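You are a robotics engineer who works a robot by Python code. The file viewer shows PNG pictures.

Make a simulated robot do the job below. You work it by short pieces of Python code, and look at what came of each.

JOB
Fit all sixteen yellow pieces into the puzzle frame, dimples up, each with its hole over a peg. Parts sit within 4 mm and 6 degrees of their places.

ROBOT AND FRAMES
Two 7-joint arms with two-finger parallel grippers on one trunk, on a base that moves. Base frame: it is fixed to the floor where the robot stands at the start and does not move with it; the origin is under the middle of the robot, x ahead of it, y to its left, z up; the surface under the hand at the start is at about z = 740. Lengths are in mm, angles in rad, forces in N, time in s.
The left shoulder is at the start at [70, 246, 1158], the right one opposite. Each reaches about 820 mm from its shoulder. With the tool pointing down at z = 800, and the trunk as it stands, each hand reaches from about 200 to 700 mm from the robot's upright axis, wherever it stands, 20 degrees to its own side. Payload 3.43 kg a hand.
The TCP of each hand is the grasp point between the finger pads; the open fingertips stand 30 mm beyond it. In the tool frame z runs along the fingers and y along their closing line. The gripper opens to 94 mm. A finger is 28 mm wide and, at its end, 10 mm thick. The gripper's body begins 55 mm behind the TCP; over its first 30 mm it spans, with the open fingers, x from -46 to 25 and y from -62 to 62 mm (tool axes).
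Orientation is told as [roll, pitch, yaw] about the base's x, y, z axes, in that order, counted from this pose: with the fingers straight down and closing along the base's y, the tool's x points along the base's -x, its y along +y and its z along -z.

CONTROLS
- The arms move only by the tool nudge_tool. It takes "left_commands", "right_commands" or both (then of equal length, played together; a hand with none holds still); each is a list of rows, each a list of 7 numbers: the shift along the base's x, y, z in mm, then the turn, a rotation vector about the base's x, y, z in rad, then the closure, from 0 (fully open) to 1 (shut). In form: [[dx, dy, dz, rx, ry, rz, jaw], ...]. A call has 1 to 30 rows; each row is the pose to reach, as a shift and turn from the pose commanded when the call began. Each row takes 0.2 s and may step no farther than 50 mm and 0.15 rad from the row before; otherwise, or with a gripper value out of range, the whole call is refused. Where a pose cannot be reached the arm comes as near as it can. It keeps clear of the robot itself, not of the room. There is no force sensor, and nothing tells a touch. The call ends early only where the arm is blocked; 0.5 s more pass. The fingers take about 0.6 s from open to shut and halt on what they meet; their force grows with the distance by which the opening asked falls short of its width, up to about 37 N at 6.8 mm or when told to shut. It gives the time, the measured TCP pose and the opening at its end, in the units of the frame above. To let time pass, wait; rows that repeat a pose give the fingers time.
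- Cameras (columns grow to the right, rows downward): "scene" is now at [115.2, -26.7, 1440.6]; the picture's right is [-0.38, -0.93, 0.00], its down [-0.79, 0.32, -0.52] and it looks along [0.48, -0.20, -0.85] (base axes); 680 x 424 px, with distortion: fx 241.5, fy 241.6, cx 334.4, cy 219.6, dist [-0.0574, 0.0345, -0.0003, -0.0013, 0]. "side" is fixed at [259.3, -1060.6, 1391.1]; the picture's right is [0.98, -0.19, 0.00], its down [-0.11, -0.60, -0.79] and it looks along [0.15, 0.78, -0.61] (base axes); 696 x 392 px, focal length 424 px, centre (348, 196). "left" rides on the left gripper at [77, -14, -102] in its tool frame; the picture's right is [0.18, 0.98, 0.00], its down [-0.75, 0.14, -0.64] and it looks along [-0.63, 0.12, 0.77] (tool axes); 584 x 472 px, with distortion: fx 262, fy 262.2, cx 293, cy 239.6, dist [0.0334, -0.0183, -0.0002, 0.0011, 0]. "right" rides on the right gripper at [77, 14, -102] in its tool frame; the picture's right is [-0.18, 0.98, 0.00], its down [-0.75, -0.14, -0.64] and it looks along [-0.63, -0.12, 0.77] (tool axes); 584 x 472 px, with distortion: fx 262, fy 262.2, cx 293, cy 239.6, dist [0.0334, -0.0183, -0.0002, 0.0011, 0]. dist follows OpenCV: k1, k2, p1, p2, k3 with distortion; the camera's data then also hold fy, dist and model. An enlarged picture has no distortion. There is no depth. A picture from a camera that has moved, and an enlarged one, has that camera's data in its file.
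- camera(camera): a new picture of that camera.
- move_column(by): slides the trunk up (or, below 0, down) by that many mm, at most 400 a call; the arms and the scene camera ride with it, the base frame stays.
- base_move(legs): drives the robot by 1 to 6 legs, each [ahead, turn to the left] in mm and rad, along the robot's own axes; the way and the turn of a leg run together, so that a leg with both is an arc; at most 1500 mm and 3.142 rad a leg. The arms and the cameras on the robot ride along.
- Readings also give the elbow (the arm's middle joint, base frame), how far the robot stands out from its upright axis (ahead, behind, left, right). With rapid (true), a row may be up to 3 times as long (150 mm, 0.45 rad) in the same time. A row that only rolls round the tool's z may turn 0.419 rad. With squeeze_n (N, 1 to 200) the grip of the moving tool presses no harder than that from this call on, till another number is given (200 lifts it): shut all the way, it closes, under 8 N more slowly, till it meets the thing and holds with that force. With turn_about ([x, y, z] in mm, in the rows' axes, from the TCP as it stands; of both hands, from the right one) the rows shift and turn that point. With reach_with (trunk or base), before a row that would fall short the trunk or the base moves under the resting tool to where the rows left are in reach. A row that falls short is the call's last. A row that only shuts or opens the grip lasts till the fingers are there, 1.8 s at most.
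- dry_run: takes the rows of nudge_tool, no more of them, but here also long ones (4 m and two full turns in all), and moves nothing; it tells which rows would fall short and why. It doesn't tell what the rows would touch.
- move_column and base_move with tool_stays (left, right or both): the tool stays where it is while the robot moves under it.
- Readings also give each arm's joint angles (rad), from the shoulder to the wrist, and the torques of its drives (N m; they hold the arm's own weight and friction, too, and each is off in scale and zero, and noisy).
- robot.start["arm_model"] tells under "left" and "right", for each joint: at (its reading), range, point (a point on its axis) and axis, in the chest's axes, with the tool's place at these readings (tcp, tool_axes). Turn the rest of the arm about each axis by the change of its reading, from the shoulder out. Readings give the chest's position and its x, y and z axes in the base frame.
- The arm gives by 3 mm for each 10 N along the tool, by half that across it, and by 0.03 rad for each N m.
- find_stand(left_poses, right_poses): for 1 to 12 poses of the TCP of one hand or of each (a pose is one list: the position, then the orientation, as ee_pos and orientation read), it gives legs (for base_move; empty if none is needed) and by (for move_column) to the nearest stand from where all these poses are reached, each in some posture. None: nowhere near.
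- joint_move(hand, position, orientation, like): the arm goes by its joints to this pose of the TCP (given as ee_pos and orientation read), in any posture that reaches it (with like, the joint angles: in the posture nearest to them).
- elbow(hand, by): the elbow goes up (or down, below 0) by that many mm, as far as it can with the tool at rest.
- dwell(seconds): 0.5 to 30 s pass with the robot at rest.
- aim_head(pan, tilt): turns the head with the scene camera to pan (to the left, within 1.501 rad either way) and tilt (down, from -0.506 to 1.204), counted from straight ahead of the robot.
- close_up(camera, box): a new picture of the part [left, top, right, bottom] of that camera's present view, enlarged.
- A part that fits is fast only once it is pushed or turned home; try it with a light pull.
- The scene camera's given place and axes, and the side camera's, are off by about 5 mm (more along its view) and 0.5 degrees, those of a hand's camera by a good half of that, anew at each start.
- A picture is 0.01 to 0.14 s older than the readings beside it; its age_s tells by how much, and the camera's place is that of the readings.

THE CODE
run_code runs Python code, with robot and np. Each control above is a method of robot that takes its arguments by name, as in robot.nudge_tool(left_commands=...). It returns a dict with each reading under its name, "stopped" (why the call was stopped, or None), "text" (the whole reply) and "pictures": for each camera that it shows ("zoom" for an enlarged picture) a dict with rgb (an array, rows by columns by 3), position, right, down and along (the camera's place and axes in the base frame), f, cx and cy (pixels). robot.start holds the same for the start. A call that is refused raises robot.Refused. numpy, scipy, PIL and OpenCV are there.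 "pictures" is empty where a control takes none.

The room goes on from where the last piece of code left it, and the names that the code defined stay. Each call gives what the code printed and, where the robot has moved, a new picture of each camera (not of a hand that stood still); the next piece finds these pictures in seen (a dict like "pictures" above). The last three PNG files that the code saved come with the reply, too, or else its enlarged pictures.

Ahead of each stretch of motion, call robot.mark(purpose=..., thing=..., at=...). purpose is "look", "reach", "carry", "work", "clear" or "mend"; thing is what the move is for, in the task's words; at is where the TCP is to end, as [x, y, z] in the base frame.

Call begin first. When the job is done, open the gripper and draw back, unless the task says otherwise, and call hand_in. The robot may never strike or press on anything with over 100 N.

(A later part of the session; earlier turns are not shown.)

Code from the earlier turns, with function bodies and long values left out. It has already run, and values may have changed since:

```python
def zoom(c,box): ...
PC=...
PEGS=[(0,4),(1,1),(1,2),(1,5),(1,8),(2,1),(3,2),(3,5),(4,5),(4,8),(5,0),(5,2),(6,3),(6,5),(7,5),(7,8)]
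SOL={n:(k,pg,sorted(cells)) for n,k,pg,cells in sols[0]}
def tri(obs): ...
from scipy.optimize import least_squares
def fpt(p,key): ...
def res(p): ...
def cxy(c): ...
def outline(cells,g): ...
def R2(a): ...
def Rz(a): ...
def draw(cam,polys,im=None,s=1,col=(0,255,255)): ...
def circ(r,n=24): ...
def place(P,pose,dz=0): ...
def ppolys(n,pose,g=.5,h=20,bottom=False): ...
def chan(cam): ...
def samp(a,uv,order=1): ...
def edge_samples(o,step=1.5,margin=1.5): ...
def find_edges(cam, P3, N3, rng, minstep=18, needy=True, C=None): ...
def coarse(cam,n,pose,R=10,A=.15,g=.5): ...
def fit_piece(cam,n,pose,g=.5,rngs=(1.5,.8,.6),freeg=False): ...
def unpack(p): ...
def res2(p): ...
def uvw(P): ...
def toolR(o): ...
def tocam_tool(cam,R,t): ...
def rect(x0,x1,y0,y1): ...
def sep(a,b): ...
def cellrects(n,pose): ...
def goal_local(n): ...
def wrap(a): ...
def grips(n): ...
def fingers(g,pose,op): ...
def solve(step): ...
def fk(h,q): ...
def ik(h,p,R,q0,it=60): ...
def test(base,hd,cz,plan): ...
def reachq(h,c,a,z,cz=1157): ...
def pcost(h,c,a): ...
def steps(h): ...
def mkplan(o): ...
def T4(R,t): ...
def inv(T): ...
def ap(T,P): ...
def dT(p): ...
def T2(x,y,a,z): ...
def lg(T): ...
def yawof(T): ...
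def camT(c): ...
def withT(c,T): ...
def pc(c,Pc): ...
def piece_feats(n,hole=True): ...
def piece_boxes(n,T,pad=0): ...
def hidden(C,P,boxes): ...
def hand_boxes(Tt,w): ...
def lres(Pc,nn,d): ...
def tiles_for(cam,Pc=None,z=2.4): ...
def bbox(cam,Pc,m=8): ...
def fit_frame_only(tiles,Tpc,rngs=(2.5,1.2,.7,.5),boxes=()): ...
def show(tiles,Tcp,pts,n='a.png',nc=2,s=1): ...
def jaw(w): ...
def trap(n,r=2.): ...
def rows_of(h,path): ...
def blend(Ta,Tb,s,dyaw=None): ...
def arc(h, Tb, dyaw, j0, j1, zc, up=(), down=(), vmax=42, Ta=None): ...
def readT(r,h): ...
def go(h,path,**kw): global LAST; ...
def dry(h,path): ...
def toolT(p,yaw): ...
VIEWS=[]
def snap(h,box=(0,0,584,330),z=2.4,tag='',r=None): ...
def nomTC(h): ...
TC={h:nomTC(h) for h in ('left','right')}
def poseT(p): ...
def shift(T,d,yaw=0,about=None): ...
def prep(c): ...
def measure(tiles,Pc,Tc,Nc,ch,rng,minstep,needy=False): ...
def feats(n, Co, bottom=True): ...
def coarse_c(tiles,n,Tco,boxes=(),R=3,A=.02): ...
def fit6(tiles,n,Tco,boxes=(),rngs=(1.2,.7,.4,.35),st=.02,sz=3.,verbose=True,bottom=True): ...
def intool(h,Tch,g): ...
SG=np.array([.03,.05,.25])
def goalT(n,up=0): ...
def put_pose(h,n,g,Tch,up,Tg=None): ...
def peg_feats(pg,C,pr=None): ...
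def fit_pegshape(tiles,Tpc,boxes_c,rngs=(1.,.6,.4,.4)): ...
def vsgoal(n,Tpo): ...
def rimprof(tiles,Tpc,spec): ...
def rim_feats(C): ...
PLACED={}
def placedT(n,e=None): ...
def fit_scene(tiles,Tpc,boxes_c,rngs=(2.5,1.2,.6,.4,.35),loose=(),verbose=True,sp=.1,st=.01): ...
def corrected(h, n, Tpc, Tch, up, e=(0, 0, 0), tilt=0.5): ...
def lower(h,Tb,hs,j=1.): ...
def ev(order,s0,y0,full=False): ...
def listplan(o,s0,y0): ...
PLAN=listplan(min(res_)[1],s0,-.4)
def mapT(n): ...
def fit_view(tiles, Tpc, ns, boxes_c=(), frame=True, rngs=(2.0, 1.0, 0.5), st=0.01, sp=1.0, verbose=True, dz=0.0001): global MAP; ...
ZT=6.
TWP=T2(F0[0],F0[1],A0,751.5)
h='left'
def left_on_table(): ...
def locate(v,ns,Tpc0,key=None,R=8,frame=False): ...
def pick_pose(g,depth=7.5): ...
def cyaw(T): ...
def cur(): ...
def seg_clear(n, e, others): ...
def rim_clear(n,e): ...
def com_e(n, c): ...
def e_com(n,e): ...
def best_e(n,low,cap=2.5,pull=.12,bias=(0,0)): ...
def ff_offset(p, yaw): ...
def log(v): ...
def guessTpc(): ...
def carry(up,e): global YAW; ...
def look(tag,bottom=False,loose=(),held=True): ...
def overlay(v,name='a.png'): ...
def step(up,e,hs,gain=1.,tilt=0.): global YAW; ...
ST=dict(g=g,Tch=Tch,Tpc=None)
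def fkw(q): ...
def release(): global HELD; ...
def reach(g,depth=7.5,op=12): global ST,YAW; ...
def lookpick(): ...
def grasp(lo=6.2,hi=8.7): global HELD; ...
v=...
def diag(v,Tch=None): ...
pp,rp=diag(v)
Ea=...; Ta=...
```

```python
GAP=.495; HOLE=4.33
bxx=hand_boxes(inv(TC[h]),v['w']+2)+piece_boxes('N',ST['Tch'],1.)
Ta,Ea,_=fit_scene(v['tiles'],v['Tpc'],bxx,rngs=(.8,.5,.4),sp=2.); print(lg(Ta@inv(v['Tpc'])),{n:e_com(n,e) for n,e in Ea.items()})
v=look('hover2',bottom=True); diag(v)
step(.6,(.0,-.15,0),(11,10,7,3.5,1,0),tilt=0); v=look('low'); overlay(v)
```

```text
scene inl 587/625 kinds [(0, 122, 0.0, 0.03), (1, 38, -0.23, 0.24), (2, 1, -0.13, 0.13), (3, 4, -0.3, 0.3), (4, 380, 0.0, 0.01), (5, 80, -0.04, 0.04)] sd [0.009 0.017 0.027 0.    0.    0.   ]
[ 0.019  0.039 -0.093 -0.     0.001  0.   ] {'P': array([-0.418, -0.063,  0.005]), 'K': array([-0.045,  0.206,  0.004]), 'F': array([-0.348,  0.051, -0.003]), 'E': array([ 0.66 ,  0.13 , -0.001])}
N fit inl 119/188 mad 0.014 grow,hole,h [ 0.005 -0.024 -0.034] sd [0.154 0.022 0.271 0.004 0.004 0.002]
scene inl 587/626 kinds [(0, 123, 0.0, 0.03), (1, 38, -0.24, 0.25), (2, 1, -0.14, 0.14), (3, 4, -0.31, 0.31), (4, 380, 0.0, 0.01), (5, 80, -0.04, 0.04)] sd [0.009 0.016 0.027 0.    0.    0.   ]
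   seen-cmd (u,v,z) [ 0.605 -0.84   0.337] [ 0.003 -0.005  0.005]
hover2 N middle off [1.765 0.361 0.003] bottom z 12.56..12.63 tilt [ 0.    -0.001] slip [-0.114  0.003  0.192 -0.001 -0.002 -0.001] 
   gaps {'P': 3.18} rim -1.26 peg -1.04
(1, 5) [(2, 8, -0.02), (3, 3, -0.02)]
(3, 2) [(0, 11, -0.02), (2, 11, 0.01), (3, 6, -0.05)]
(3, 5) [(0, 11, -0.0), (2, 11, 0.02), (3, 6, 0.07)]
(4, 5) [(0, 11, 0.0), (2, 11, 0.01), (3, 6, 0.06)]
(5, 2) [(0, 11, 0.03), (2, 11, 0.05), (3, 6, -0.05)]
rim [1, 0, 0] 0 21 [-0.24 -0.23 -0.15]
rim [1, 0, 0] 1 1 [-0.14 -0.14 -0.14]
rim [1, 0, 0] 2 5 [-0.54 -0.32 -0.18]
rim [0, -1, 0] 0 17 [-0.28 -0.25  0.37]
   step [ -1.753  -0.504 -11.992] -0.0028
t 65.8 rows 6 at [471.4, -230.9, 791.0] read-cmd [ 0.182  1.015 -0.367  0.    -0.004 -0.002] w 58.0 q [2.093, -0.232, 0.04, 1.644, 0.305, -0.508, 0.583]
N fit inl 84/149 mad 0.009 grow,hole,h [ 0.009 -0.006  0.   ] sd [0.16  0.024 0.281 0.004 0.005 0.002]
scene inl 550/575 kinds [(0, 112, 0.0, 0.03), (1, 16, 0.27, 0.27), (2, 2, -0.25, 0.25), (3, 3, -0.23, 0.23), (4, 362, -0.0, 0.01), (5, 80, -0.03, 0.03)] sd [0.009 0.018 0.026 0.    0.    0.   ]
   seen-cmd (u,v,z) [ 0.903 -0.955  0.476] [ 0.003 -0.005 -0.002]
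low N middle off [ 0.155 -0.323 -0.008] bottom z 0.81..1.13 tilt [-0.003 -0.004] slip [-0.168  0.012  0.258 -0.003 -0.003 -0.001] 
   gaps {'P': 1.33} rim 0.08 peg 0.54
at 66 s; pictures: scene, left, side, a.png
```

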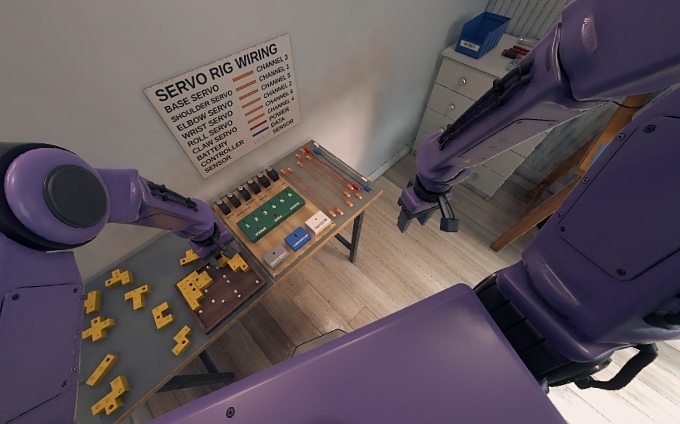

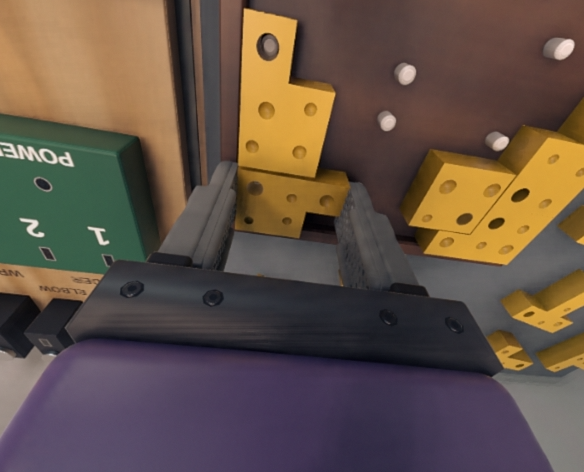

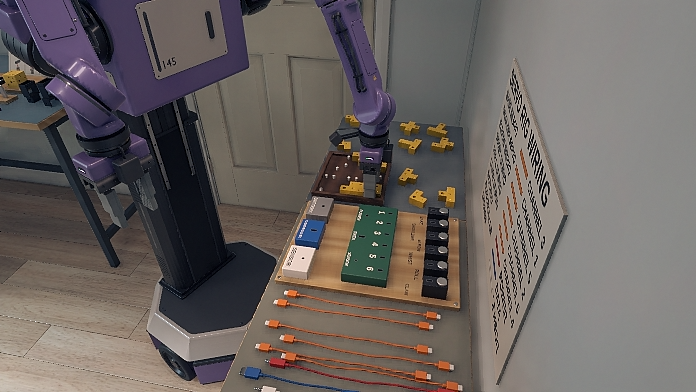

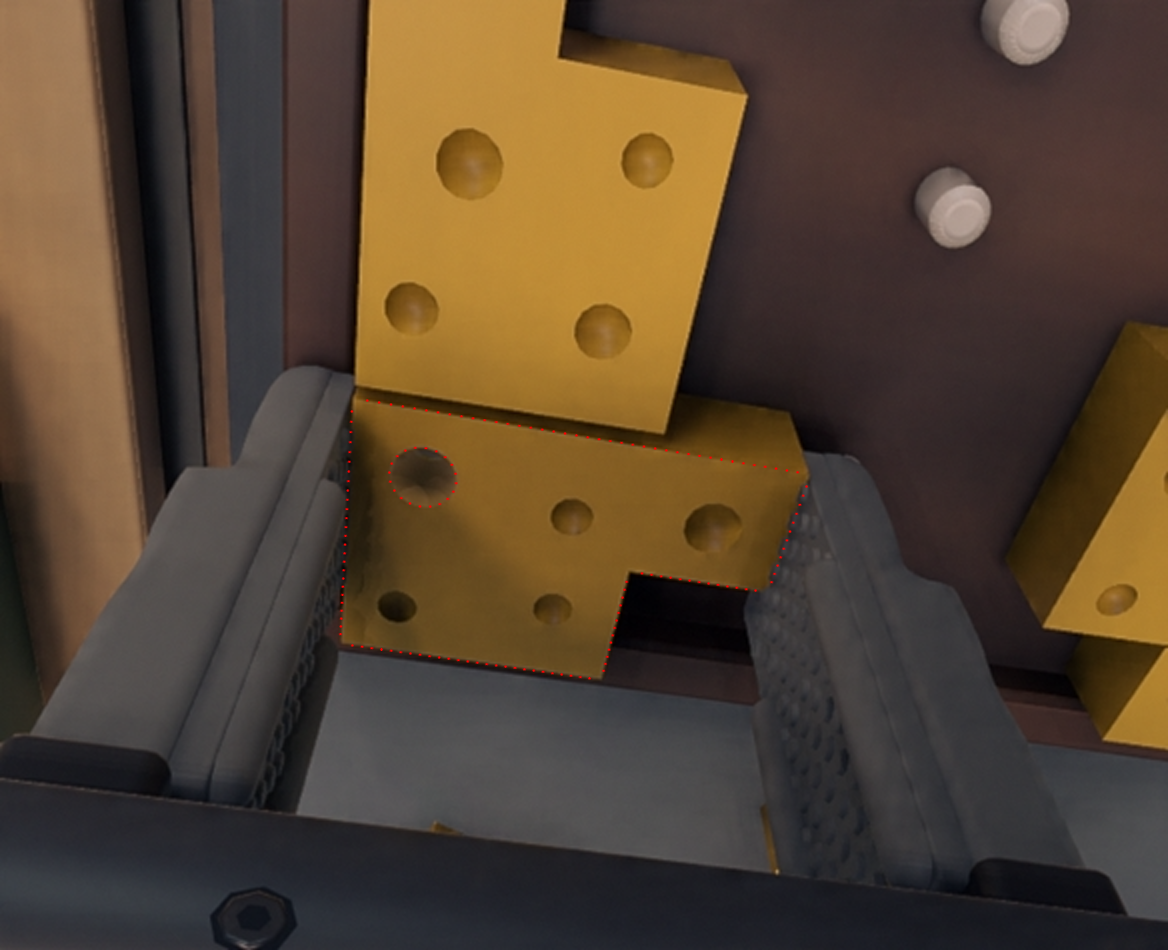

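```python
src=r'''
DIM={}
_feats0=globals().get('_feats0',feats)
def feats(n,Co,bottom=True):
    P,Tn,Nn,K=_feats0(n,Co,bottom)
    if n in DIM and DIM[n] and USEDIM[0]:
        c=circ(1,16); Q=np.vstack([np.c_[c*r+[x,y],np.zeros(16)] for x,y,r in DIM[n]]); M=np.tile(np.c_[-c,np.zeros(16)],(len(DIM[n]),1))
        P=np.vstack([P,Q]); Nn=np.vstack([Nn,M]); Tn=np.vstack([Tn,np.c_[-M[:,1],M[:,0],M[:,2]]]); K=np.r_[K,np.full(len(Q),3)]
    return P,Tn,Nn,K
USEDIM=[False]
def find_dimples(tile,n,Tco,bx):
    prep(tile); out=[]; c=circ(1,24); c3=np.c_[c,np.zeros(24)]
    for cell in PC[n][1:]:
        d=np.arange(-4.5,4.6,.4); D=np.stack(np.meshgrid(d,d),-1).reshape(-1,2)+cxy(cell); D=np.c_[D,np.zeros(len(D))]; best=(-1,)
        for r in np.arange(2.2,5.3,.3):
            ui=pc(tile,ap(Tco,D[:,None]+c3*(r-.35))); uo=pc(tile,ap(Tco,D[:,None]+c3*(r+.35)))
            s=np.nan_to_num(np.clip(np.sqrt(sum((samp(a,ui)-samp(a,uo))**2 for a in tile['_I'])),0,14)).mean(1); i=s.argmax()
            if s[i]>best[0]: best=(s[i],D[i,0],D[i,1],r)
        p=np.array(best[1:]); R=Tco[:3,:3].T
        for rng in (.6,.35,.3):
            P=np.r_[p[:2],0]+c3*p[2]; nn,dd,ok=measure([tile],ap(Tco,P),np.c_[-c[:,1],c[:,0],c3[:,2]]@R,c3@R,'_I',rng,3); ok&=~hidden(np.zeros(3),ap(Tco,P),bx)
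            if ok.sum()<14: break
            f=least_squares(lambda p: lres(ap(Tco,np.r_[p[:2],0]+c3[ok]*p[2]),nn[ok],dd[ok])/.04,p,loss='cauchy'); p=f.x
        else:
            if np.median(np.abs(f.fun))<1.3: out.append(p)
    return out
def fit6(tiles,n,Tco,boxes=(),rngs=(1.2,.7,.4,.35),st=.02,sz=3.,verbose=True,bottom=True):
    T0=Tco.copy(); p=np.zeros(9); USEDIM[0]=True
    for rng in rngs:
        Tco=T0@dT(p); P,Tn,Nn,K=feats(n,inv(Tco)[:3,3],bottom)
        nn,d,ok=measure(tiles,ap(Tco,P),Tn@Tco[:3,:3].T,Nn@Tco[:3,:3].T,'_I',rng,4); ok&=~hidden(np.zeros(3),ap(Tco,P),boxes)
        k=K[ok]; sg=np.where(k==2,.1,.05)
        def res(p): return np.r_[lres(ap(T0@dT(p),P[ok]+np.where(k==1,p[7],np.where(k==3,0,p[6]))[:,None]*Nn[ok]+(k==2)[:,None]*np.array([0,0,-p[8]])),nn[ok],d[ok])/sg,p[3:5]/st,p[2]/sz,p[6:9]/SG]
        f=least_squares(res,p,loss='cauchy' if rng<1 else 'soft_l1',f_scale=1.5,x_scale=[1,1,1,.01,.01,.01,1,1,1]); p=f.x
    USEDIM[0]=False
    r=f.fun[:-6]*sg; sd=np.sqrt(np.diag(np.linalg.inv(f.jac.T@f.jac)))
    if verbose: print(n,'fit inl %d/%d mad %.3f'%((np.abs(r)<.15).sum(),len(P),np.median(np.abs(r))),'grow,hole,h',p[6:9],'sd',np.round(sd[:6],3))
    return T0@dT(p)
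SG=np.array([.015,.05,.25])
_lookpick0=globals().get('_lookpick0',lookpick)
def lookpick():
    g,n=cur(); DIM.pop(n,None); v=_lookpick0(); DIM[n]=find_dimples(v['tiles'][-1],n,ST['Tch'],hand_boxes(inv(TC[h]),v['w']+1)); print('   dimples',len(DIM[n]),'of',len(PC[n])-1); return v
def overlay(v,name='a.png'):
    g,n=cur(); t=zoom(h,[150,70,440,304]); Ti=inv(v['Tpc']); USEDIM[0]=True
    pts=[(ap(v['Tpc']@ST['Tch'],feats(n,inv(ST['Tch'])[:3,3],False)[0]),(255,0,0))]; USEDIM[0]=False
    for m in PLACED:
        if m!=n: P=edge_samples(outline(PC[m],.5),2.5,1)[0]; pts.append((ap(placedT(m),np.c_[P,np.zeros(len(P))]),(0,255,255)))
    show([t],Ti,pts,name,nc=1,s=2)
'''
open('lib7.py','w').write(src); exec(src)
if release():
    reach(PLAN[4],depth=7.8); ok=grasp(); print(ok)
    if ok:
        print('low target',e_com('I',best_e('I',True)))
        carry(12,(-1.6,0,0)); v=look('hover',bottom=True); overlay(v)
```

```text
t 66.4 rows 1 at [472.0, -230.9, 792.3] read-cmd [ 0.782  1.015  0.933  0.    -0.004 -0.002] w 65.3 q [2.091, -0.234, 0.04, 1.644, 0.307, -0.508, 0.585]
N fit inl 121/149 mad 0.011 grow,hole,h [ 0.012 -0.012  0.   ] sd [0.055 0.015 0.095 0.002 0.003 0.001]
scene inl 532/557 kinds [(0, 112, 0.0, 0.03), (1, 16, 0.26, 0.3), (2, 2, -0.25, 0.25), (3, 5, -0.31, 0.31), (4, 342, -0.0, 0.01), (5, 80, -0.03, 0.03)] sd [0.009 0.018 0.026 0.    0.    0.   ]
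   seen-cmd (u,v,z) [ 0.51 -1.61  0.18] [ 0.003 -0.006 -0.002]
free N middle off [ 0.804 -0.011 -0.003] bottom z -0.20..0.12 tilt [ 0.001 -0.007] slip [ 1.059  0.887 -0.81   0.004 -0.003  0.005] 
   gaps {'P': 2.11} rim -0.27 peg 0.05
placed N [ 0.622 -0.018 -0.005] 112
t 70.1 rows 16 at [582.9, -187.8, 778.7] read-cmd [-0.104 -0.478 -0.846  0.003  0.002 -0.002] w 50.8 q [1.932, -0.154, -0.246, 1.412, 0.7, -0.695, 1.454]
I fit inl 145/172 mad 0.008 grow,hole,h [ 0.02   0.015 -0.067] sd [0.016 0.052 0.084 0.001 0.001 0.   ]
grip centre in tool [ 0.403 -0.578 22.111] yaw,tilts [ 0.002  0.002 -0.002]
   seen-cmd (u,v,z) [ 0.346 -0.504  0.067] [ 0.002  0.001 -0.001]
   dimples 3 of 3
t 71.0 rows 1 at [583.3, -187.8, 779.4] read-cmd [ 0.296 -0.478 -0.146  0.003  0.002 -0.002] w 38.3 q [1.934, -0.154, -0.248, 1.412, 0.7, -0.698, 1.456]
I fit inl 157/220 mad 0.013 grow,hole,h [ 0.03   0.032 -0.044] sd [0.017 0.05  0.072 0.001 0.001 0.   ]
grip centre in tool [ 0.364 -0.146 22.757] yaw,tilts [ 0.001  0.    -0.   ]
True
low target [ 0.037 -0.043  0.   ]
t 74.7 rows 17 at [418.6, -70.8, 803.9] read-cmd [-1.253  0.086 -0.235  0.001  0.001  0.004] w 38.3 q [2.297, -0.012, 0.003, 2.258, 0.099, -0.047, 0.337]
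I fit inl 143/220 mad 0.016 grow,hole,h [ 0.015 -0.003  0.045] sd [0.022 0.057 0.087 0.002 0.002 0.001]
scene inl 193/211 kinds [(0, 116, 0.01, 0.03), (1, 11, -0.04, 0.2), (2, 12, 0.13, 0.13), (3, 6, -0.33, 0.33), (4, 46, -0.01, 0.01), (5, 20, -0.06, 0.06)] sd [0.028 0.034 0.066 0.001 0.001 0.   ]
   moved {'P': array([-0.225,  0.362, -0.001])} {'P': 66, 'K': 0, 'F': 0, 'E': 0, 'N': 0}
   seen-cmd (u,v,z) [ 0.592 -1.123  0.436] [ 0.003 -0.001  0.004]
hover I middle off [-1.735  0.04   0.005] bottom z 12.20..12.31 tilt [0.    0.002] slip [-0.045 -0.023 -0.117 -0.002 -0.002  0.001] 
   gaps {'E': 3.41} rim -1.23 peg -0.97
at 75 s; pictures: scene, left, side, b.png, a.png
```

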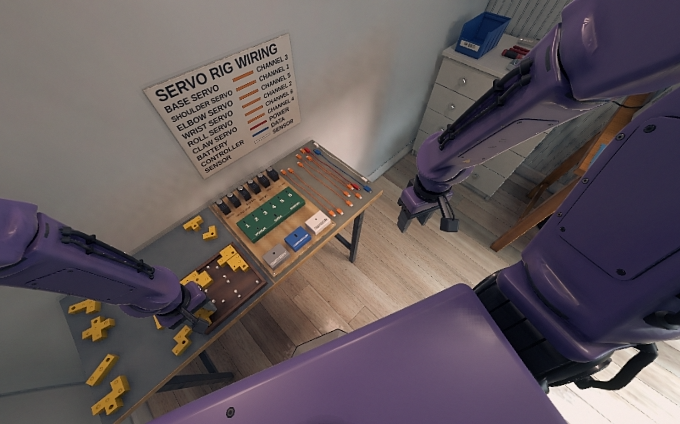

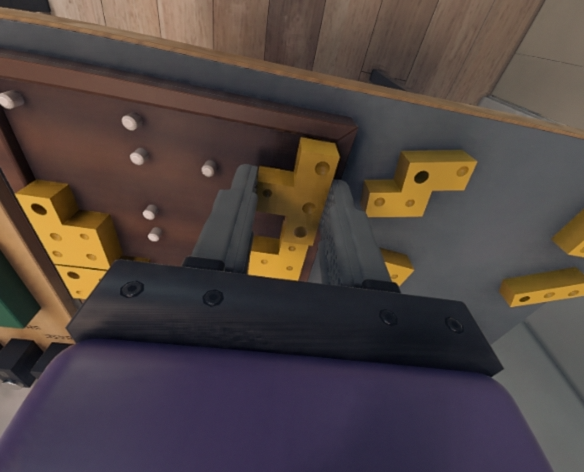

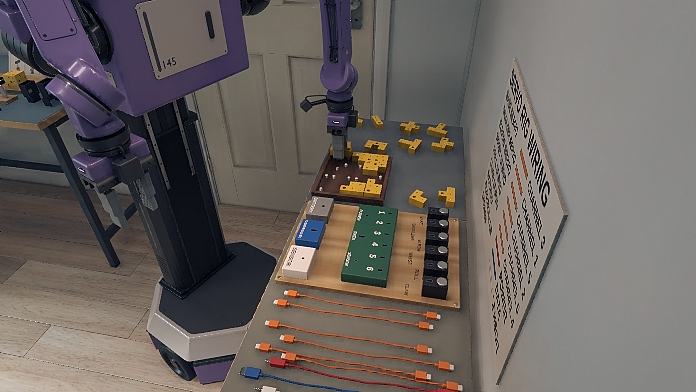

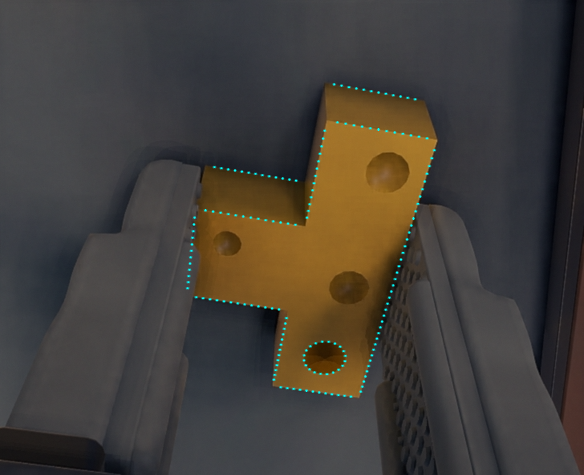

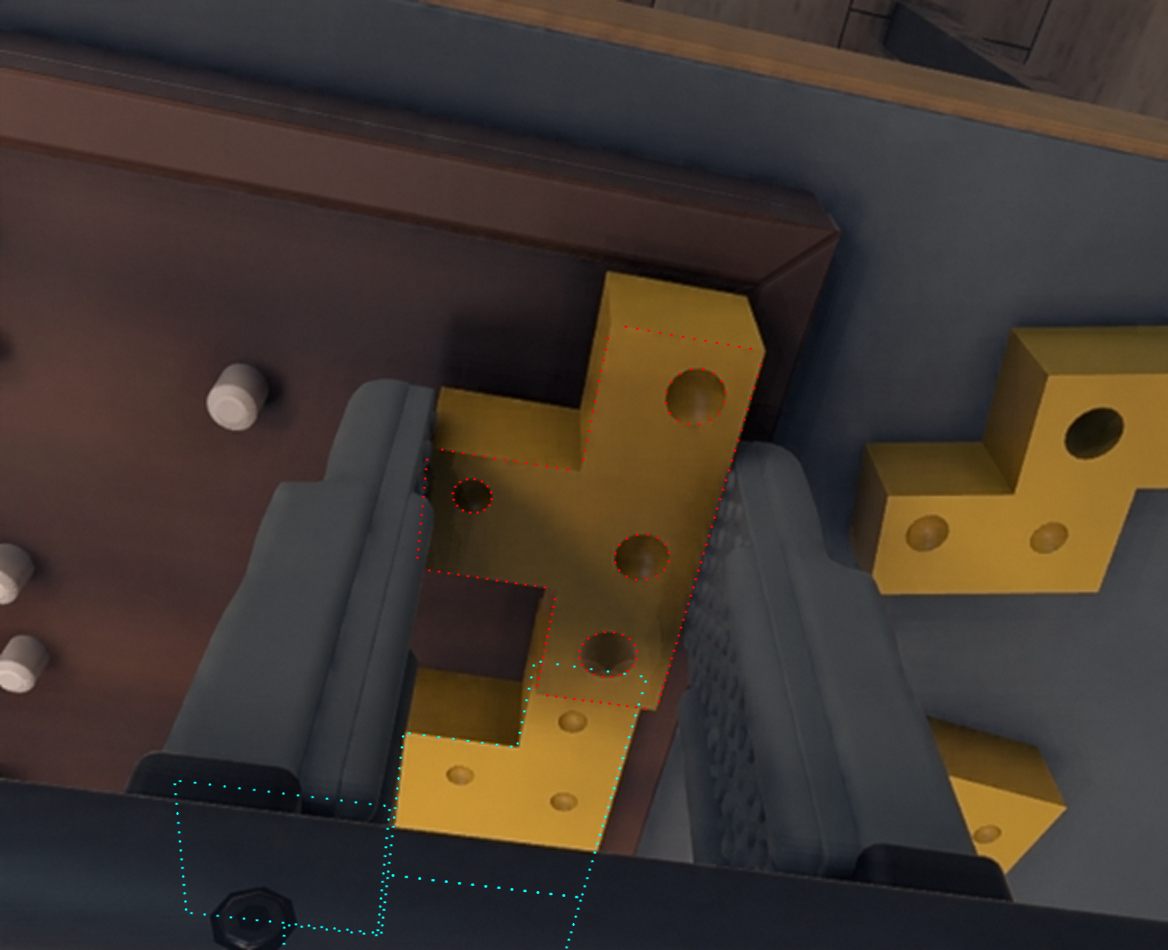

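```python
vs={V['tag']:V for V in VIEWS}; keep=dict(PLACED); sel=[('hoverF',['P','K'],'F'),('hoverE',['P','K','F'],'E'),('hover2N',['P','K','F','E'],'N'),('hoverI',['P','K','F','E','N'],'I')]
def scaled(tiles,s): return [dict(prep(t),f=t['f']*s) for t in tiles]
for dh,fs in ((0,1),(-.25,1),(0,1.003),(0,.997)):
    HGT=18+dh; print('--- dh',dh,'fs',fs)
    for tag,pl,n in sel:
        V=vs[tag]; PLACED={m:keep[m] for m in pl}; Th=inv(V['Tpc'])@T2(0,0,0,12.3)@placedT(n,(0,0,0))
        bxx=hand_boxes(inv(TC[h]),V['w']+2)+piece_boxes(n,Th,4.)
        Ta,Ea,cn=fit_scene(scaled(V['tiles'],fs),V['Tpc'],bxx,rngs=(1.,.6,.4),sp=2.); print('     ',tag,{m:np.round(e_com(m,e),2)[:2].tolist() for m,e in Ea.items() if cn[m]>40})
HGT=18.; PLACED=keep
```

```text
--- dh 0 fs 1
scene inl 340/359 kinds [(0, 144, 0.02, 0.04), (1, 40, -0.12, 0.12), (2, 32, 0.01, 0.04), (3, 30, -0.06, 0.06), (4, 93, 0.01, 0.01), (5, 20, -0.0, 0.02)] sd [0.01  0.013 0.053 0.    0.001 0.   ]
      hoverF {'K': [0.04, 0.44]}
scene inl 308/329 kinds [(0, 195, -0.0, 0.03), (1, 27, 0.19, 0.2), (2, 3, 0.11, 0.11), (3, 5, -0.4, 0.4), (4, 93, 0.01, 0.01), (5, 6, 0.0, 0.05)] sd [0.01  0.011 0.025 0.    0.    0.   ]
      hoverE {'P': [-0.65, 0.31]}
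scene inl 552/586 kinds [(0, 115, 0.01, 0.03), (1, 37, -0.22, 0.23), (2, 1, -0.11, 0.11), (3, 1, -0.08, 0.08), (4, 352, 0.0, 0.01), (5, 80, -0.04, 0.04)] sd [0.01  0.018 0.03  0.    0.    0.   ]
      hover2N {'P': [-0.4, -0.06], 'K': [-0.05, 0.19], 'F': [-0.36, 0.03], 'E': [0.66, 0.12]}
scene inl 190/210 kinds [(0, 116, 0.0, 0.04), (1, 7, -0.05, 0.05), (2, 12, 0.23, 0.23), (3, 9, -0.27, 0.27), (4, 46, -0.0, 0.01), (5, 20, -0.08, 0.08)] sd [0.03  0.036 0.072 0.001 0.001 0.   ]
      hoverI {'P': [-0.81, 0.46]}
--- dh -0.25 fs 1
scene inl 345/358 kinds [(0, 144, 0.02, 0.04), (1, 40, -0.12, 0.15), (2, 32, 0.03, 0.03), (3, 29, -0.05, 0.05), (4, 93, -0.0, 0.01), (5, 20, 0.0, 0.02)] sd [0.01  0.013 0.053 0.    0.001 0.   ]
      hoverF {'K': [0.1, 0.4]}
scene inl 310/330 kinds [(0, 196, 0.0, 0.03), (1, 27, 0.18, 0.18), (2, 3, 0.18, 0.18), (3, 5, -0.34, 0.34), (4, 93, -0.0, 0.01), (5, 6, -0.02, 0.03)] sd [0.01  0.011 0.025 0.    0.    0.   ]
      hoverE {'P': [-0.51, 0.11]}
scene inl 583/586 kinds [(0, 115, 0.01, 0.04), (1, 37, -0.11, 0.12), (2, 1, -0.02, 0.02), (3, 1, 0.02, 0.02), (4, 352, -0.0, 0.01), (5, 80, -0.04, 0.04)] sd [0.01  0.017 0.029 0.    0.    0.   ]
      hover2N {'P': [-0.36, 0.03], 'K': [-0.0, 0.33], 'F': [-0.3, 0.19], 'E': [0.71, 0.29]}
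scene inl 191/210 kinds [(0, 116, 0.0, 0.04), (1, 7, -0.02, 0.03), (2, 12, 0.25, 0.25), (3, 9, -0.24, 0.24), (4, 46, -0.01, 0.01), (5, 20, -0.07, 0.07)] sd [0.03  0.036 0.072 0.001 0.001 0.   ]
      hoverI {'P': [-0.62, 0.23]}
--- dh 0 fs 1.003
scene inl 338/358 kinds [(0, 144, 0.02, 0.05), (1, 40, -0.11, 0.15), (2, 32, 0.01, 0.04), (3, 29, -0.06, 0.06), (4, 93, 0.01, 0.01), (5, 20, 0.0, 0.01)] sd [0.011 0.013 0.054 0.    0.001 0.   ]
      hoverF {'K': [0.03, 0.44]}
scene inl 302/329 kinds [(0, 195, 0.01, 0.03), (1, 27, -0.12, 0.23), (2, 3, 0.17, 0.17), (3, 5, -0.35, 0.35), (4, 93, 0.0, 0.01), (5, 6, -0.01, 0.04)] sd [0.01  0.011 0.025 0.    0.    0.   ]
      hoverE {'P': [-0.66, 0.33]}
scene inl 560/583 kinds [(0, 112, 0.01, 0.03), (1, 37, -0.2, 0.21), (2, 1, -0.13, 0.13), (3, 1, -0.09, 0.09), (4, 352, 0.01, 0.01), (5, 80, -0.04, 0.04)] sd [0.01  0.018 0.031 0.    0.    0.   ]
      hover2N {'P': [-0.43, -0.02], 'K': [-0.06, 0.18], 'F': [-0.35, 0.01], 'E': [0.65, 0.11]}
scene inl 190/210 kinds [(0, 116, 0.01, 0.04), (1, 7, -0.04, 0.06), (2, 12, 0.23, 0.23), (3, 9, -0.26, 0.26), (4, 46, -0.01, 0.01), (5, 20, -0.08, 0.08)] sd [0.03  0.036 0.072 0.001 0.001 0.   ]
      hoverI {'P': [-0.83, 0.5]}
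--- dh 0 fs 0.997
scene inl 341/360 kinds [(0, 144, 0.02, 0.04), (1, 40, -0.11, 0.11), (2, 32, 0.02, 0.04), (3, 31, -0.06, 0.06), (4, 93, 0.01, 0.01), (5, 20, -0.0, 0.03)] sd [0.01  0.013 0.052 0.    0.001 0.   ]
      hoverF {'K': [0.05, 0.44]}
scene inl 309/329 kinds [(0, 194, -0.0, 0.03), (1, 27, 0.14, 0.19), (2, 3, 0.05, 0.14), (3, 5, -0.46, 0.46), (4, 94, 0.01, 0.01), (5, 6, 0.02, 0.05)] sd [0.01  0.011 0.025 0.    0.    0.   ]
      hoverE {'P': [-0.65, 0.3]}
scene inl 560/587 kinds [(0, 116, 0.0, 0.03), (1, 37, -0.19, 0.21), (2, 1, -0.09, 0.09), (3, 1, -0.07, 0.07), (4, 352, -0.0, 0.01), (5, 80, -0.04, 0.04)] sd [0.01  0.018 0.03  0.    0.    0.   ]
      hover2N {'P': [-0.37, -0.11], 'K': [-0.04, 0.2], 'F': [-0.37, 0.05], 'E': [0.68, 0.13]}
scene inl 192/212 kinds [(0, 116, 0.0, 0.04), (1, 7, -0.07, 0.09), (2, 12, 0.22, 0.22), (3, 9, -0.27, 0.27), (4, 48, -0.0, 0.0), (5, 20, -0.08, 0.08)] sd [0.03  0.036 0.072 0.001 0.001 0.   ]
      hoverI {'P': [-0.79, 0.42]}
at 75 s; pictures: none, as the robot has not moved
```

```python
ZF=.3
_pf=globals().get('_pf',peg_feats); _rf=globals().get('_rf',rim_feats)
def peg_feats(pg,C,pr=None):
    P,Tn,Nn,K=_pf(pg,C-[0,0,ZF],pr); return P+[0,0,ZF],Tn,Nn,K
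def rim_feats(C):
    P,Tn,Nn,K=_rf(C-[0,0,ZF]); return P+[0,0,ZF],Tn,Nn,K
TWP[2,3]-=ZF; ZT+=ZF
s=open('lib4.py').read(); s=s[s.index('def fit_scene'):]
s=s.replace("        cen=np.array([placedT","        sg=sg*np.sqrt(1+(np.linalg.norm(P[:,:2]-C[:2],axis=1)/(C[2]-P[:,2]))**4*.6)\n        cen=np.array([placedT")
s=s.replace("    return inv(Ti0@dT(p)),E,cnt","""    for n in pl:
        m=ap(placedT(n),np.r_[np.mean([cxy(c) for c in PC[n]],0),0]); sl=np.linalg.norm(m[:2]-C[:2])/(C[2]-m[2])
        if n not in loose and (cnt[n]<45 or sl>1.25): E[n]=E0[n]
    return inv(Ti0@dT(p)),E,cnt""")
open('lib8.py','w').write(s); exec(s)
V=vs['freeN']; PLACED={m:keep[m] for m in 'PKFEN'}
Ta,Ea,cn=fit_scene(V['tiles'],V['Tpc'],hand_boxes(inv(TC[h]),V['w']+1),rngs=(1.,.6,.4),loose=list(PLACED)); PLACED.update(Ea); print({m:e_com(m,e) for m,e in Ea.items()})
v=look('hover2',bottom=True)
step(.1,(-.2,.15,0),(11.4,10.2,7,3.5,1,0),tilt=0); v=look('low'); overlay(v)
```

```text
scene inl 666/672 kinds [(0, 112, 0.02, 0.04), (1, 16, -0.14, 0.14), (2, 2, -0.08, 0.08), (3, 5, -0.14, 0.14), (4, 442, -0.01, 0.02), (5, 95, -0.03, 0.03)] sd [0.01  0.018 0.027 0.    0.    0.   ]
{'P': array([-0.391,  0.026,  0.004]), 'K': array([0.023, 0.356, 0.004]), 'F': array([-0.252,  0.217, -0.004]), 'E': array([ 0.732,  0.328, -0.002]), 'N': array([ 0.674,  0.143, -0.005])}
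I fit inl 144/220 mad 0.016 grow,hole,h [ 0.01  -0.012  0.05 ] sd [0.021 0.055 0.084 0.002 0.002 0.001]
scene inl 194/213 kinds [(0, 115, -0.0, 0.03), (1, 11, -0.06, 0.14), (2, 12, 0.2, 0.2), (3, 9, -0.3, 0.3), (4, 46, -0.02, 0.02), (5, 20, -0.06, 0.06)] sd [0.029 0.036 0.072 0.001 0.001 0.   ]
   seen-cmd (u,v,z) [ 0.649 -1.155  0.497] [0.004 0.001 0.004]
hover2 I middle off [-1.739  0.038  0.005] bottom z 12.53..12.75 tilt [0.002 0.003] slip [ 0.009 -0.006  0.02   0.     0.001 -0.   ] 
   gaps {'E': 3.45} rim -1.23 peg -0.97
   step [  1.51    0.112 -12.534] -0.0049
t 76.1 rows 6 at [421.6, -71.0, 791.2] read-cmd [ 0.302  0.339 -0.401  0.002  0.001 -0.001] w 38.3 q [2.25, -0.007, 0.002, 2.229, 0.089, -0.026, 0.325]
I fit inl 128/195 mad 0.019 grow,hole,h [ 0.03  -0.003  0.   ] sd [0.021 0.064 0.09  0.002 0.002 0.001]
scene inl 156/164 kinds [(0, 89, -0.0, 0.03), (1, 6, -0.22, 0.22), (2, 6, 0.14, 0.14), (3, 1, -0.05, 0.05), (4, 42, -0.04, 0.04), (5, 20, -0.06, 0.06)] sd [0.034 0.052 0.091 0.001 0.001 0.001]
   seen-cmd (u,v,z) [ 0.979 -0.762  0.512] [ 0.003 -0.001  0.   ]
low I middle off [ 0.222  0.498 -0.004] bottom z 0.06..0.11 tilt [-0.     0.001] slip [ 0.007  0.011 -0.017  0.001 -0.001 -0.   ] 
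   gaps {'E': 1.48} rim -0.04 peg 0.32
at 76 s; pictures: scene, left, side, a.png
```

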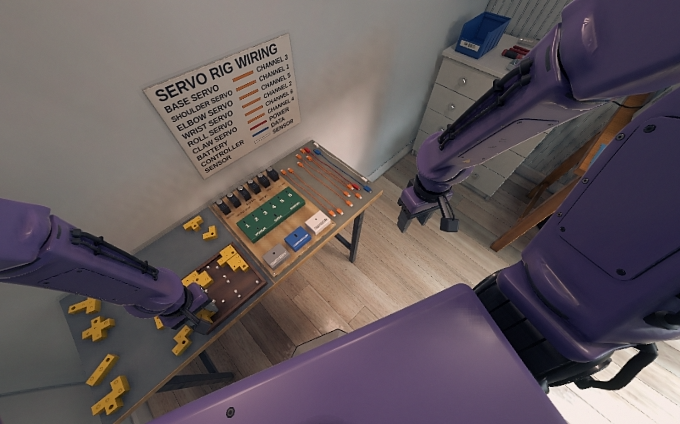

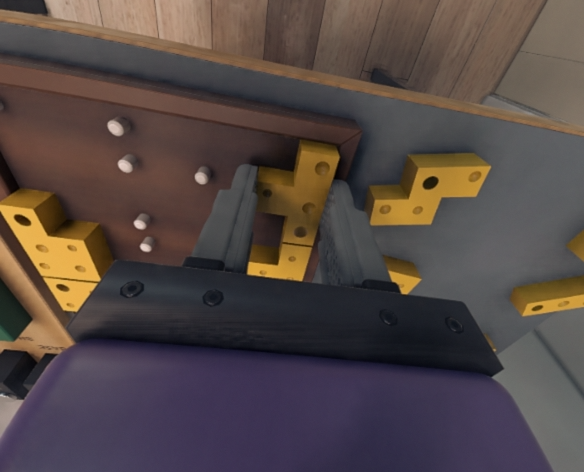

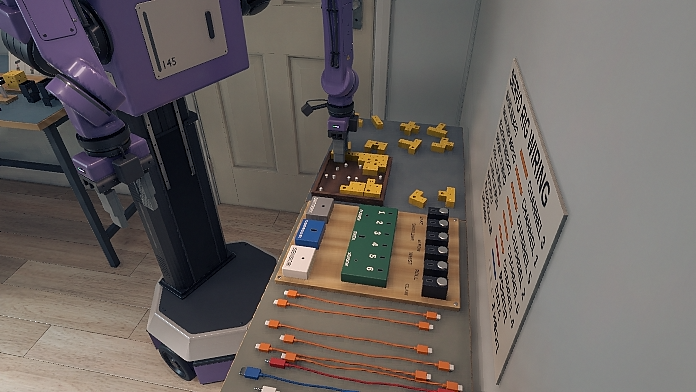

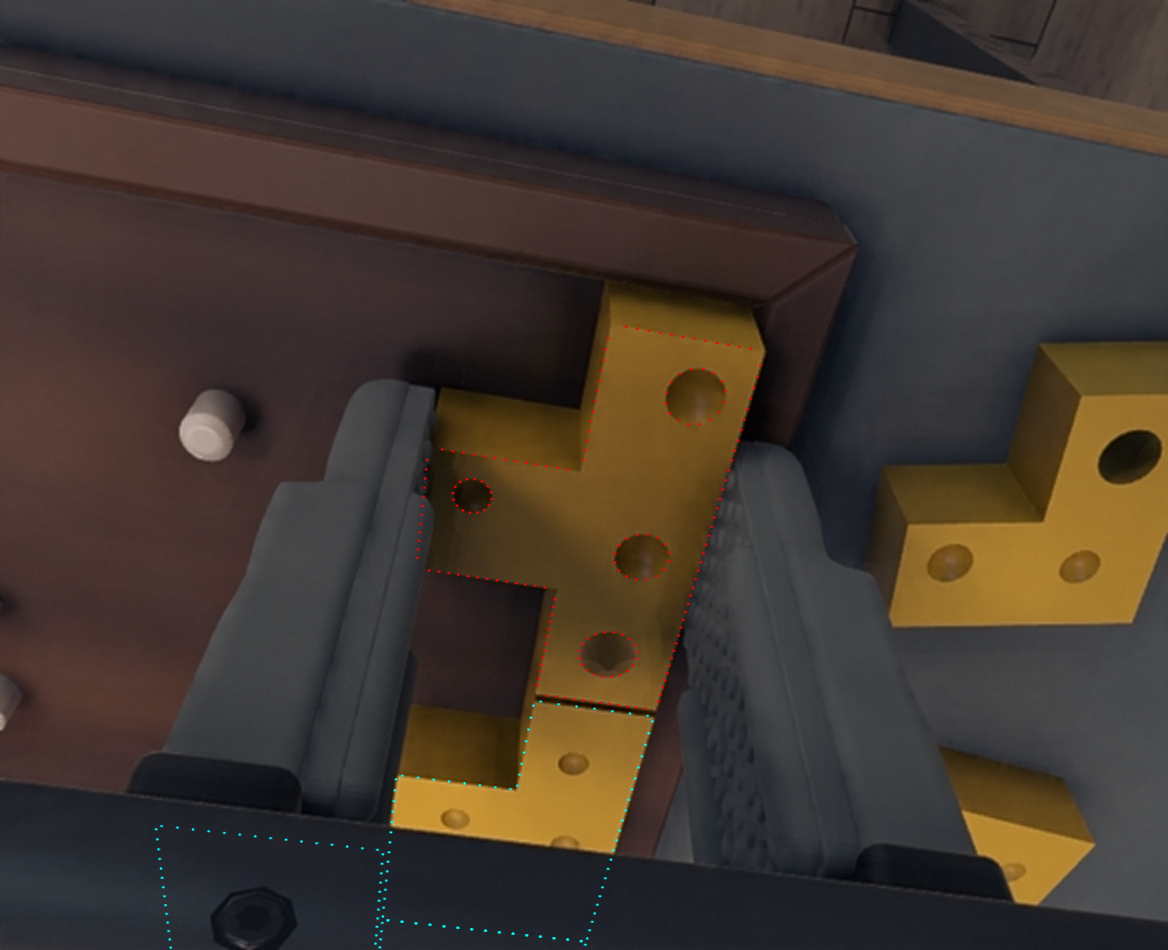

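```python
if release():
    reach(PLAN[5],depth=7.8); ok=grasp(); print(ok)
    if ok:
        print('low target',e_com('A',best_e('A',True)))
        carry(12,(-1.4,-1.2,0)); v=look('hover',bottom=True); overlay(v)
```

```text
t 76.7 rows 1 at [421.8, -71.2, 791.1] read-cmd [ 0.502  0.139 -0.501  0.002  0.001 -0.001] w 45.1 q [2.25, -0.009, 0.002, 2.229, 0.089, -0.026, 0.325]
I fit inl 160/195 mad 0.016 grow,hole,h [0.043 0.083 0.   ] sd [0.016 0.046 0.083 0.002 0.002 0.   ]
scene inl 152/159 kinds [(0, 84, -0.0, 0.02), (1, 6, -0.2, 0.2), (2, 6, 0.1, 0.1), (3, 1, -0.05, 0.05), (4, 42, -0.04, 0.04), (5, 20, -0.05, 0.05)] sd [0.034 0.051 0.086 0.001 0.001 0.001]
   seen-cmd (u,v,z) [ 1.293 -0.915  0.306] [ 0.002 -0.    -0.001]
free I middle off [ 0.462  0.381 -0.005] bottom z -0.14..-0.07 tilt [-0.     0.001] slip [-0.042 -0.064  0.027  0.     0.001 -0.   ] 
   gaps {'E': 1.23} rim 0.05 peg 0.24
placed I [ 0.397  0.315 -0.006] 104
t 80.4 rows 16 at [752.1, 47.0, 780.1] read-cmd [-0.494  0.566  0.552 -0.003 -0.002 -0.002] w 71.4 q [1.874, 0.703, -0.03, 1.068, -0.014, -0.873, -0.229]
A fit inl 167/185 mad 0.009 grow,hole,h [ 0.007  0.012 -0.027] sd [0.037 0.012 0.058 0.001 0.002 0.001]
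grip centre in tool [-0.032  0.078 22.54 ] yaw,tilts [0.002 0.001 0.002]
   seen-cmd (u,v,z) [ 0.407 -0.652  0.493] [-0.003  0.    -0.002]
   dimples 3 of 4
t 81.6 rows 1 at [752.4, 46.9, 779.8] read-cmd [-0.194  0.466  0.252 -0.003 -0.002 -0.002] w 58.6 q [1.871, 0.703, -0.028, 1.065, -0.012, -0.874, -0.229]
A fit inl 179/233 mad 0.011 grow,hole,h [ 0.005 -0.006 -0.067] sd [0.037 0.01  0.058 0.002 0.002 0.001]
grip centre in tool [ 0.227  0.061 22.127] yaw,tilts [0.002 0.001 0.002]
True
low target [ 0.039 -0.003 -0.   ]
t 85.4 rows 17 at [409.2, -99.1, 804.1] read-cmd [ 1.063  0.971  0.905  0.003 -0.001 -0.004] w 58.6 q [2.285, -0.033, 0.093, 2.21, -0.562, -0.106, -0.48]
A fit inl 180/233 mad 0.011 grow,hole,h [0.013 0.015 0.043] sd [0.036 0.01  0.057 0.002 0.002 0.001]
scene inl 548/551 kinds [(0, 38, 0.01, 0.03), (1, 21, -0.01, 0.06), (2, 7, 0.03, 0.06), (3, 7, 0.05, 0.05), (4, 398, -0.01, 0.01), (5, 80, -0.05, 0.05)] sd [0.028 0.026 0.04  0.001 0.    0.   ]
   seen-cmd (u,v,z) [ 0.413 -2.912 -0.08 ] [ 0.005 -0.    -0.003]
hover A middle off [-1.552 -2.759 -0.004] bottom z 11.36..11.78 tilt [ 0.006 -0.002] slip [ 0.062 -0.022 -0.173 -0.     0.    -0.001] 
   gaps {'I': 2.85} rim -1.09 peg -2.46
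at 85 s; pictures: scene, left, side, b.png, a.png
```

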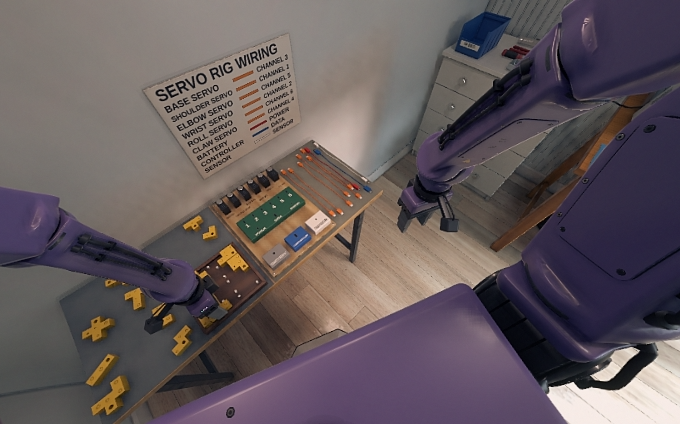

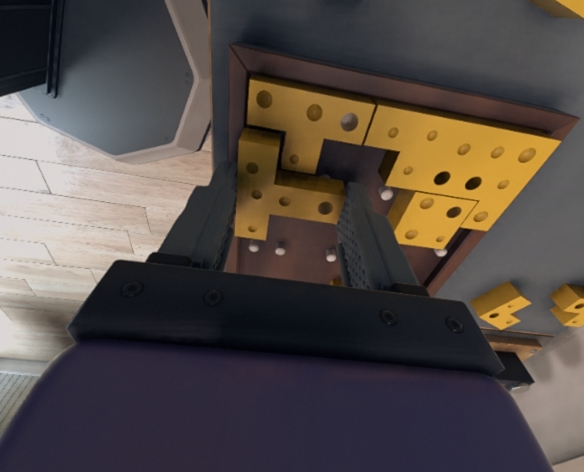

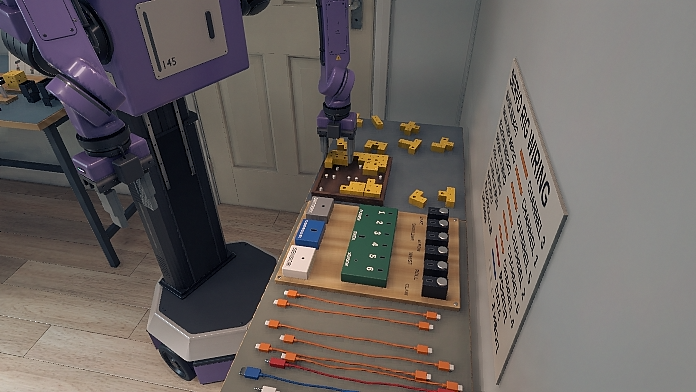

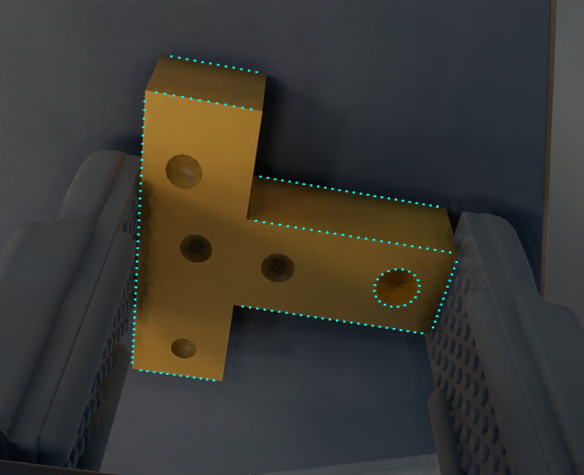

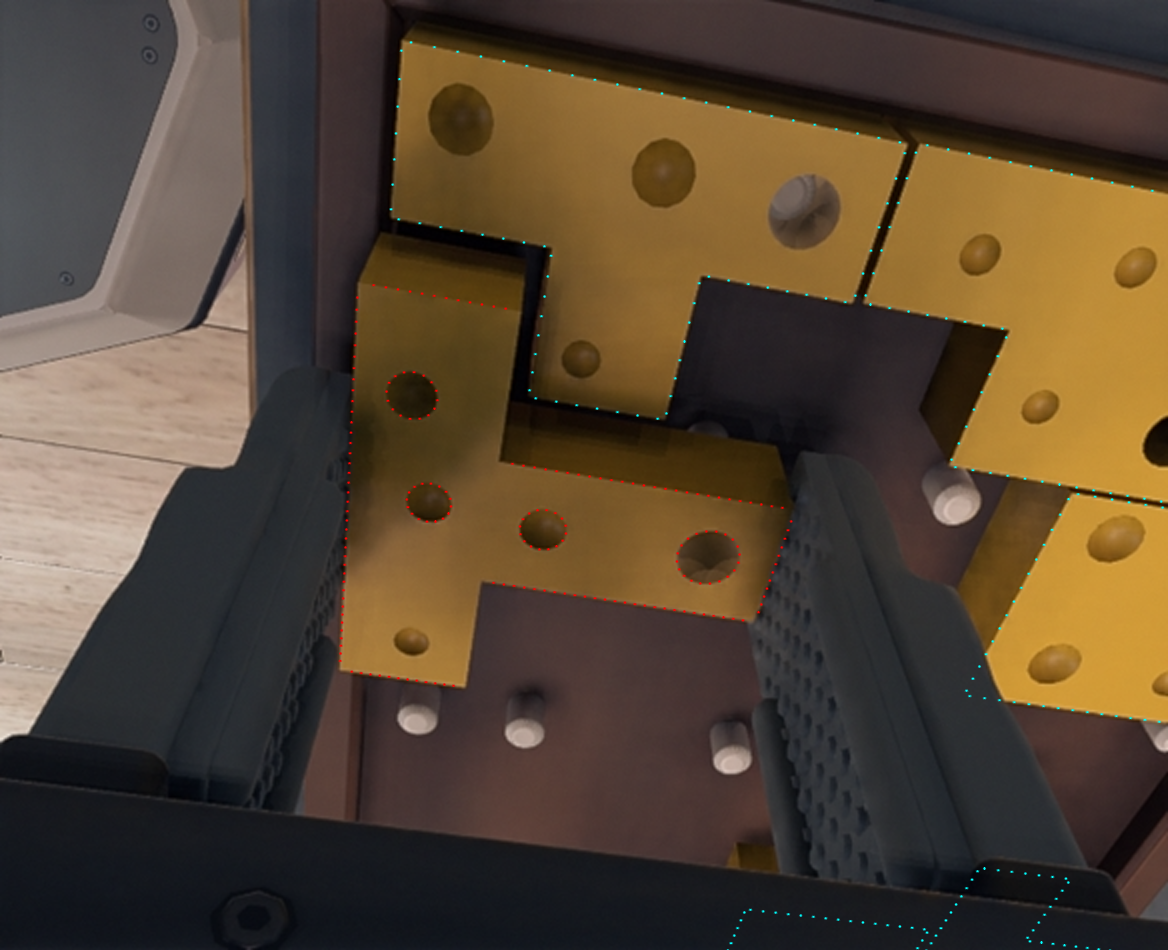

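```python
step(.1,(-.35,0.,0),(11,10,7,3.5,1,0),tilt=0); v=look('low'); overlay(v)
```

```text
step [  1.206   2.797 -11.502] 0.0039
t 86.9 rows 6 at [410.2, -97.3, 792.2] read-cmd [-0.09   0.616  0.507 -0.005 -0.004  0.001] w 58.6 q [2.243, -0.045, 0.072, 2.194, -0.572, -0.059, -0.487]
A fit inl 142/195 mad 0.011 grow,hole,h [0.022 0.012 0.   ] sd [0.038 0.01  0.06  0.002 0.002 0.001]
scene inl 480/488 kinds [(0, 14, -0.01, 0.02), (1, 16, 0.03, 0.21), (2, 3, 0.08, 0.08), (3, 2, 0.13, 0.13), (4, 373, -0.01, 0.01), (5, 80, -0.04, 0.04)] sd [0.038 0.035 0.046 0.001 0.    0.001]
   seen-cmd (u,v,z) [ 0.214 -2.251 -0.236] [-0.001 -0.006  0.002]
low A middle off [-0.347  0.439  0.005] bottom z -0.29..0.20 tilt [ 0.    -0.008] slip [-0.     0.001 -0.012 -0.    -0.    -0.   ] 
   gaps {'I': 0.66} rim 0.09 peg 0.13
at 87 s; pictures: scene, left, side, a.png
```

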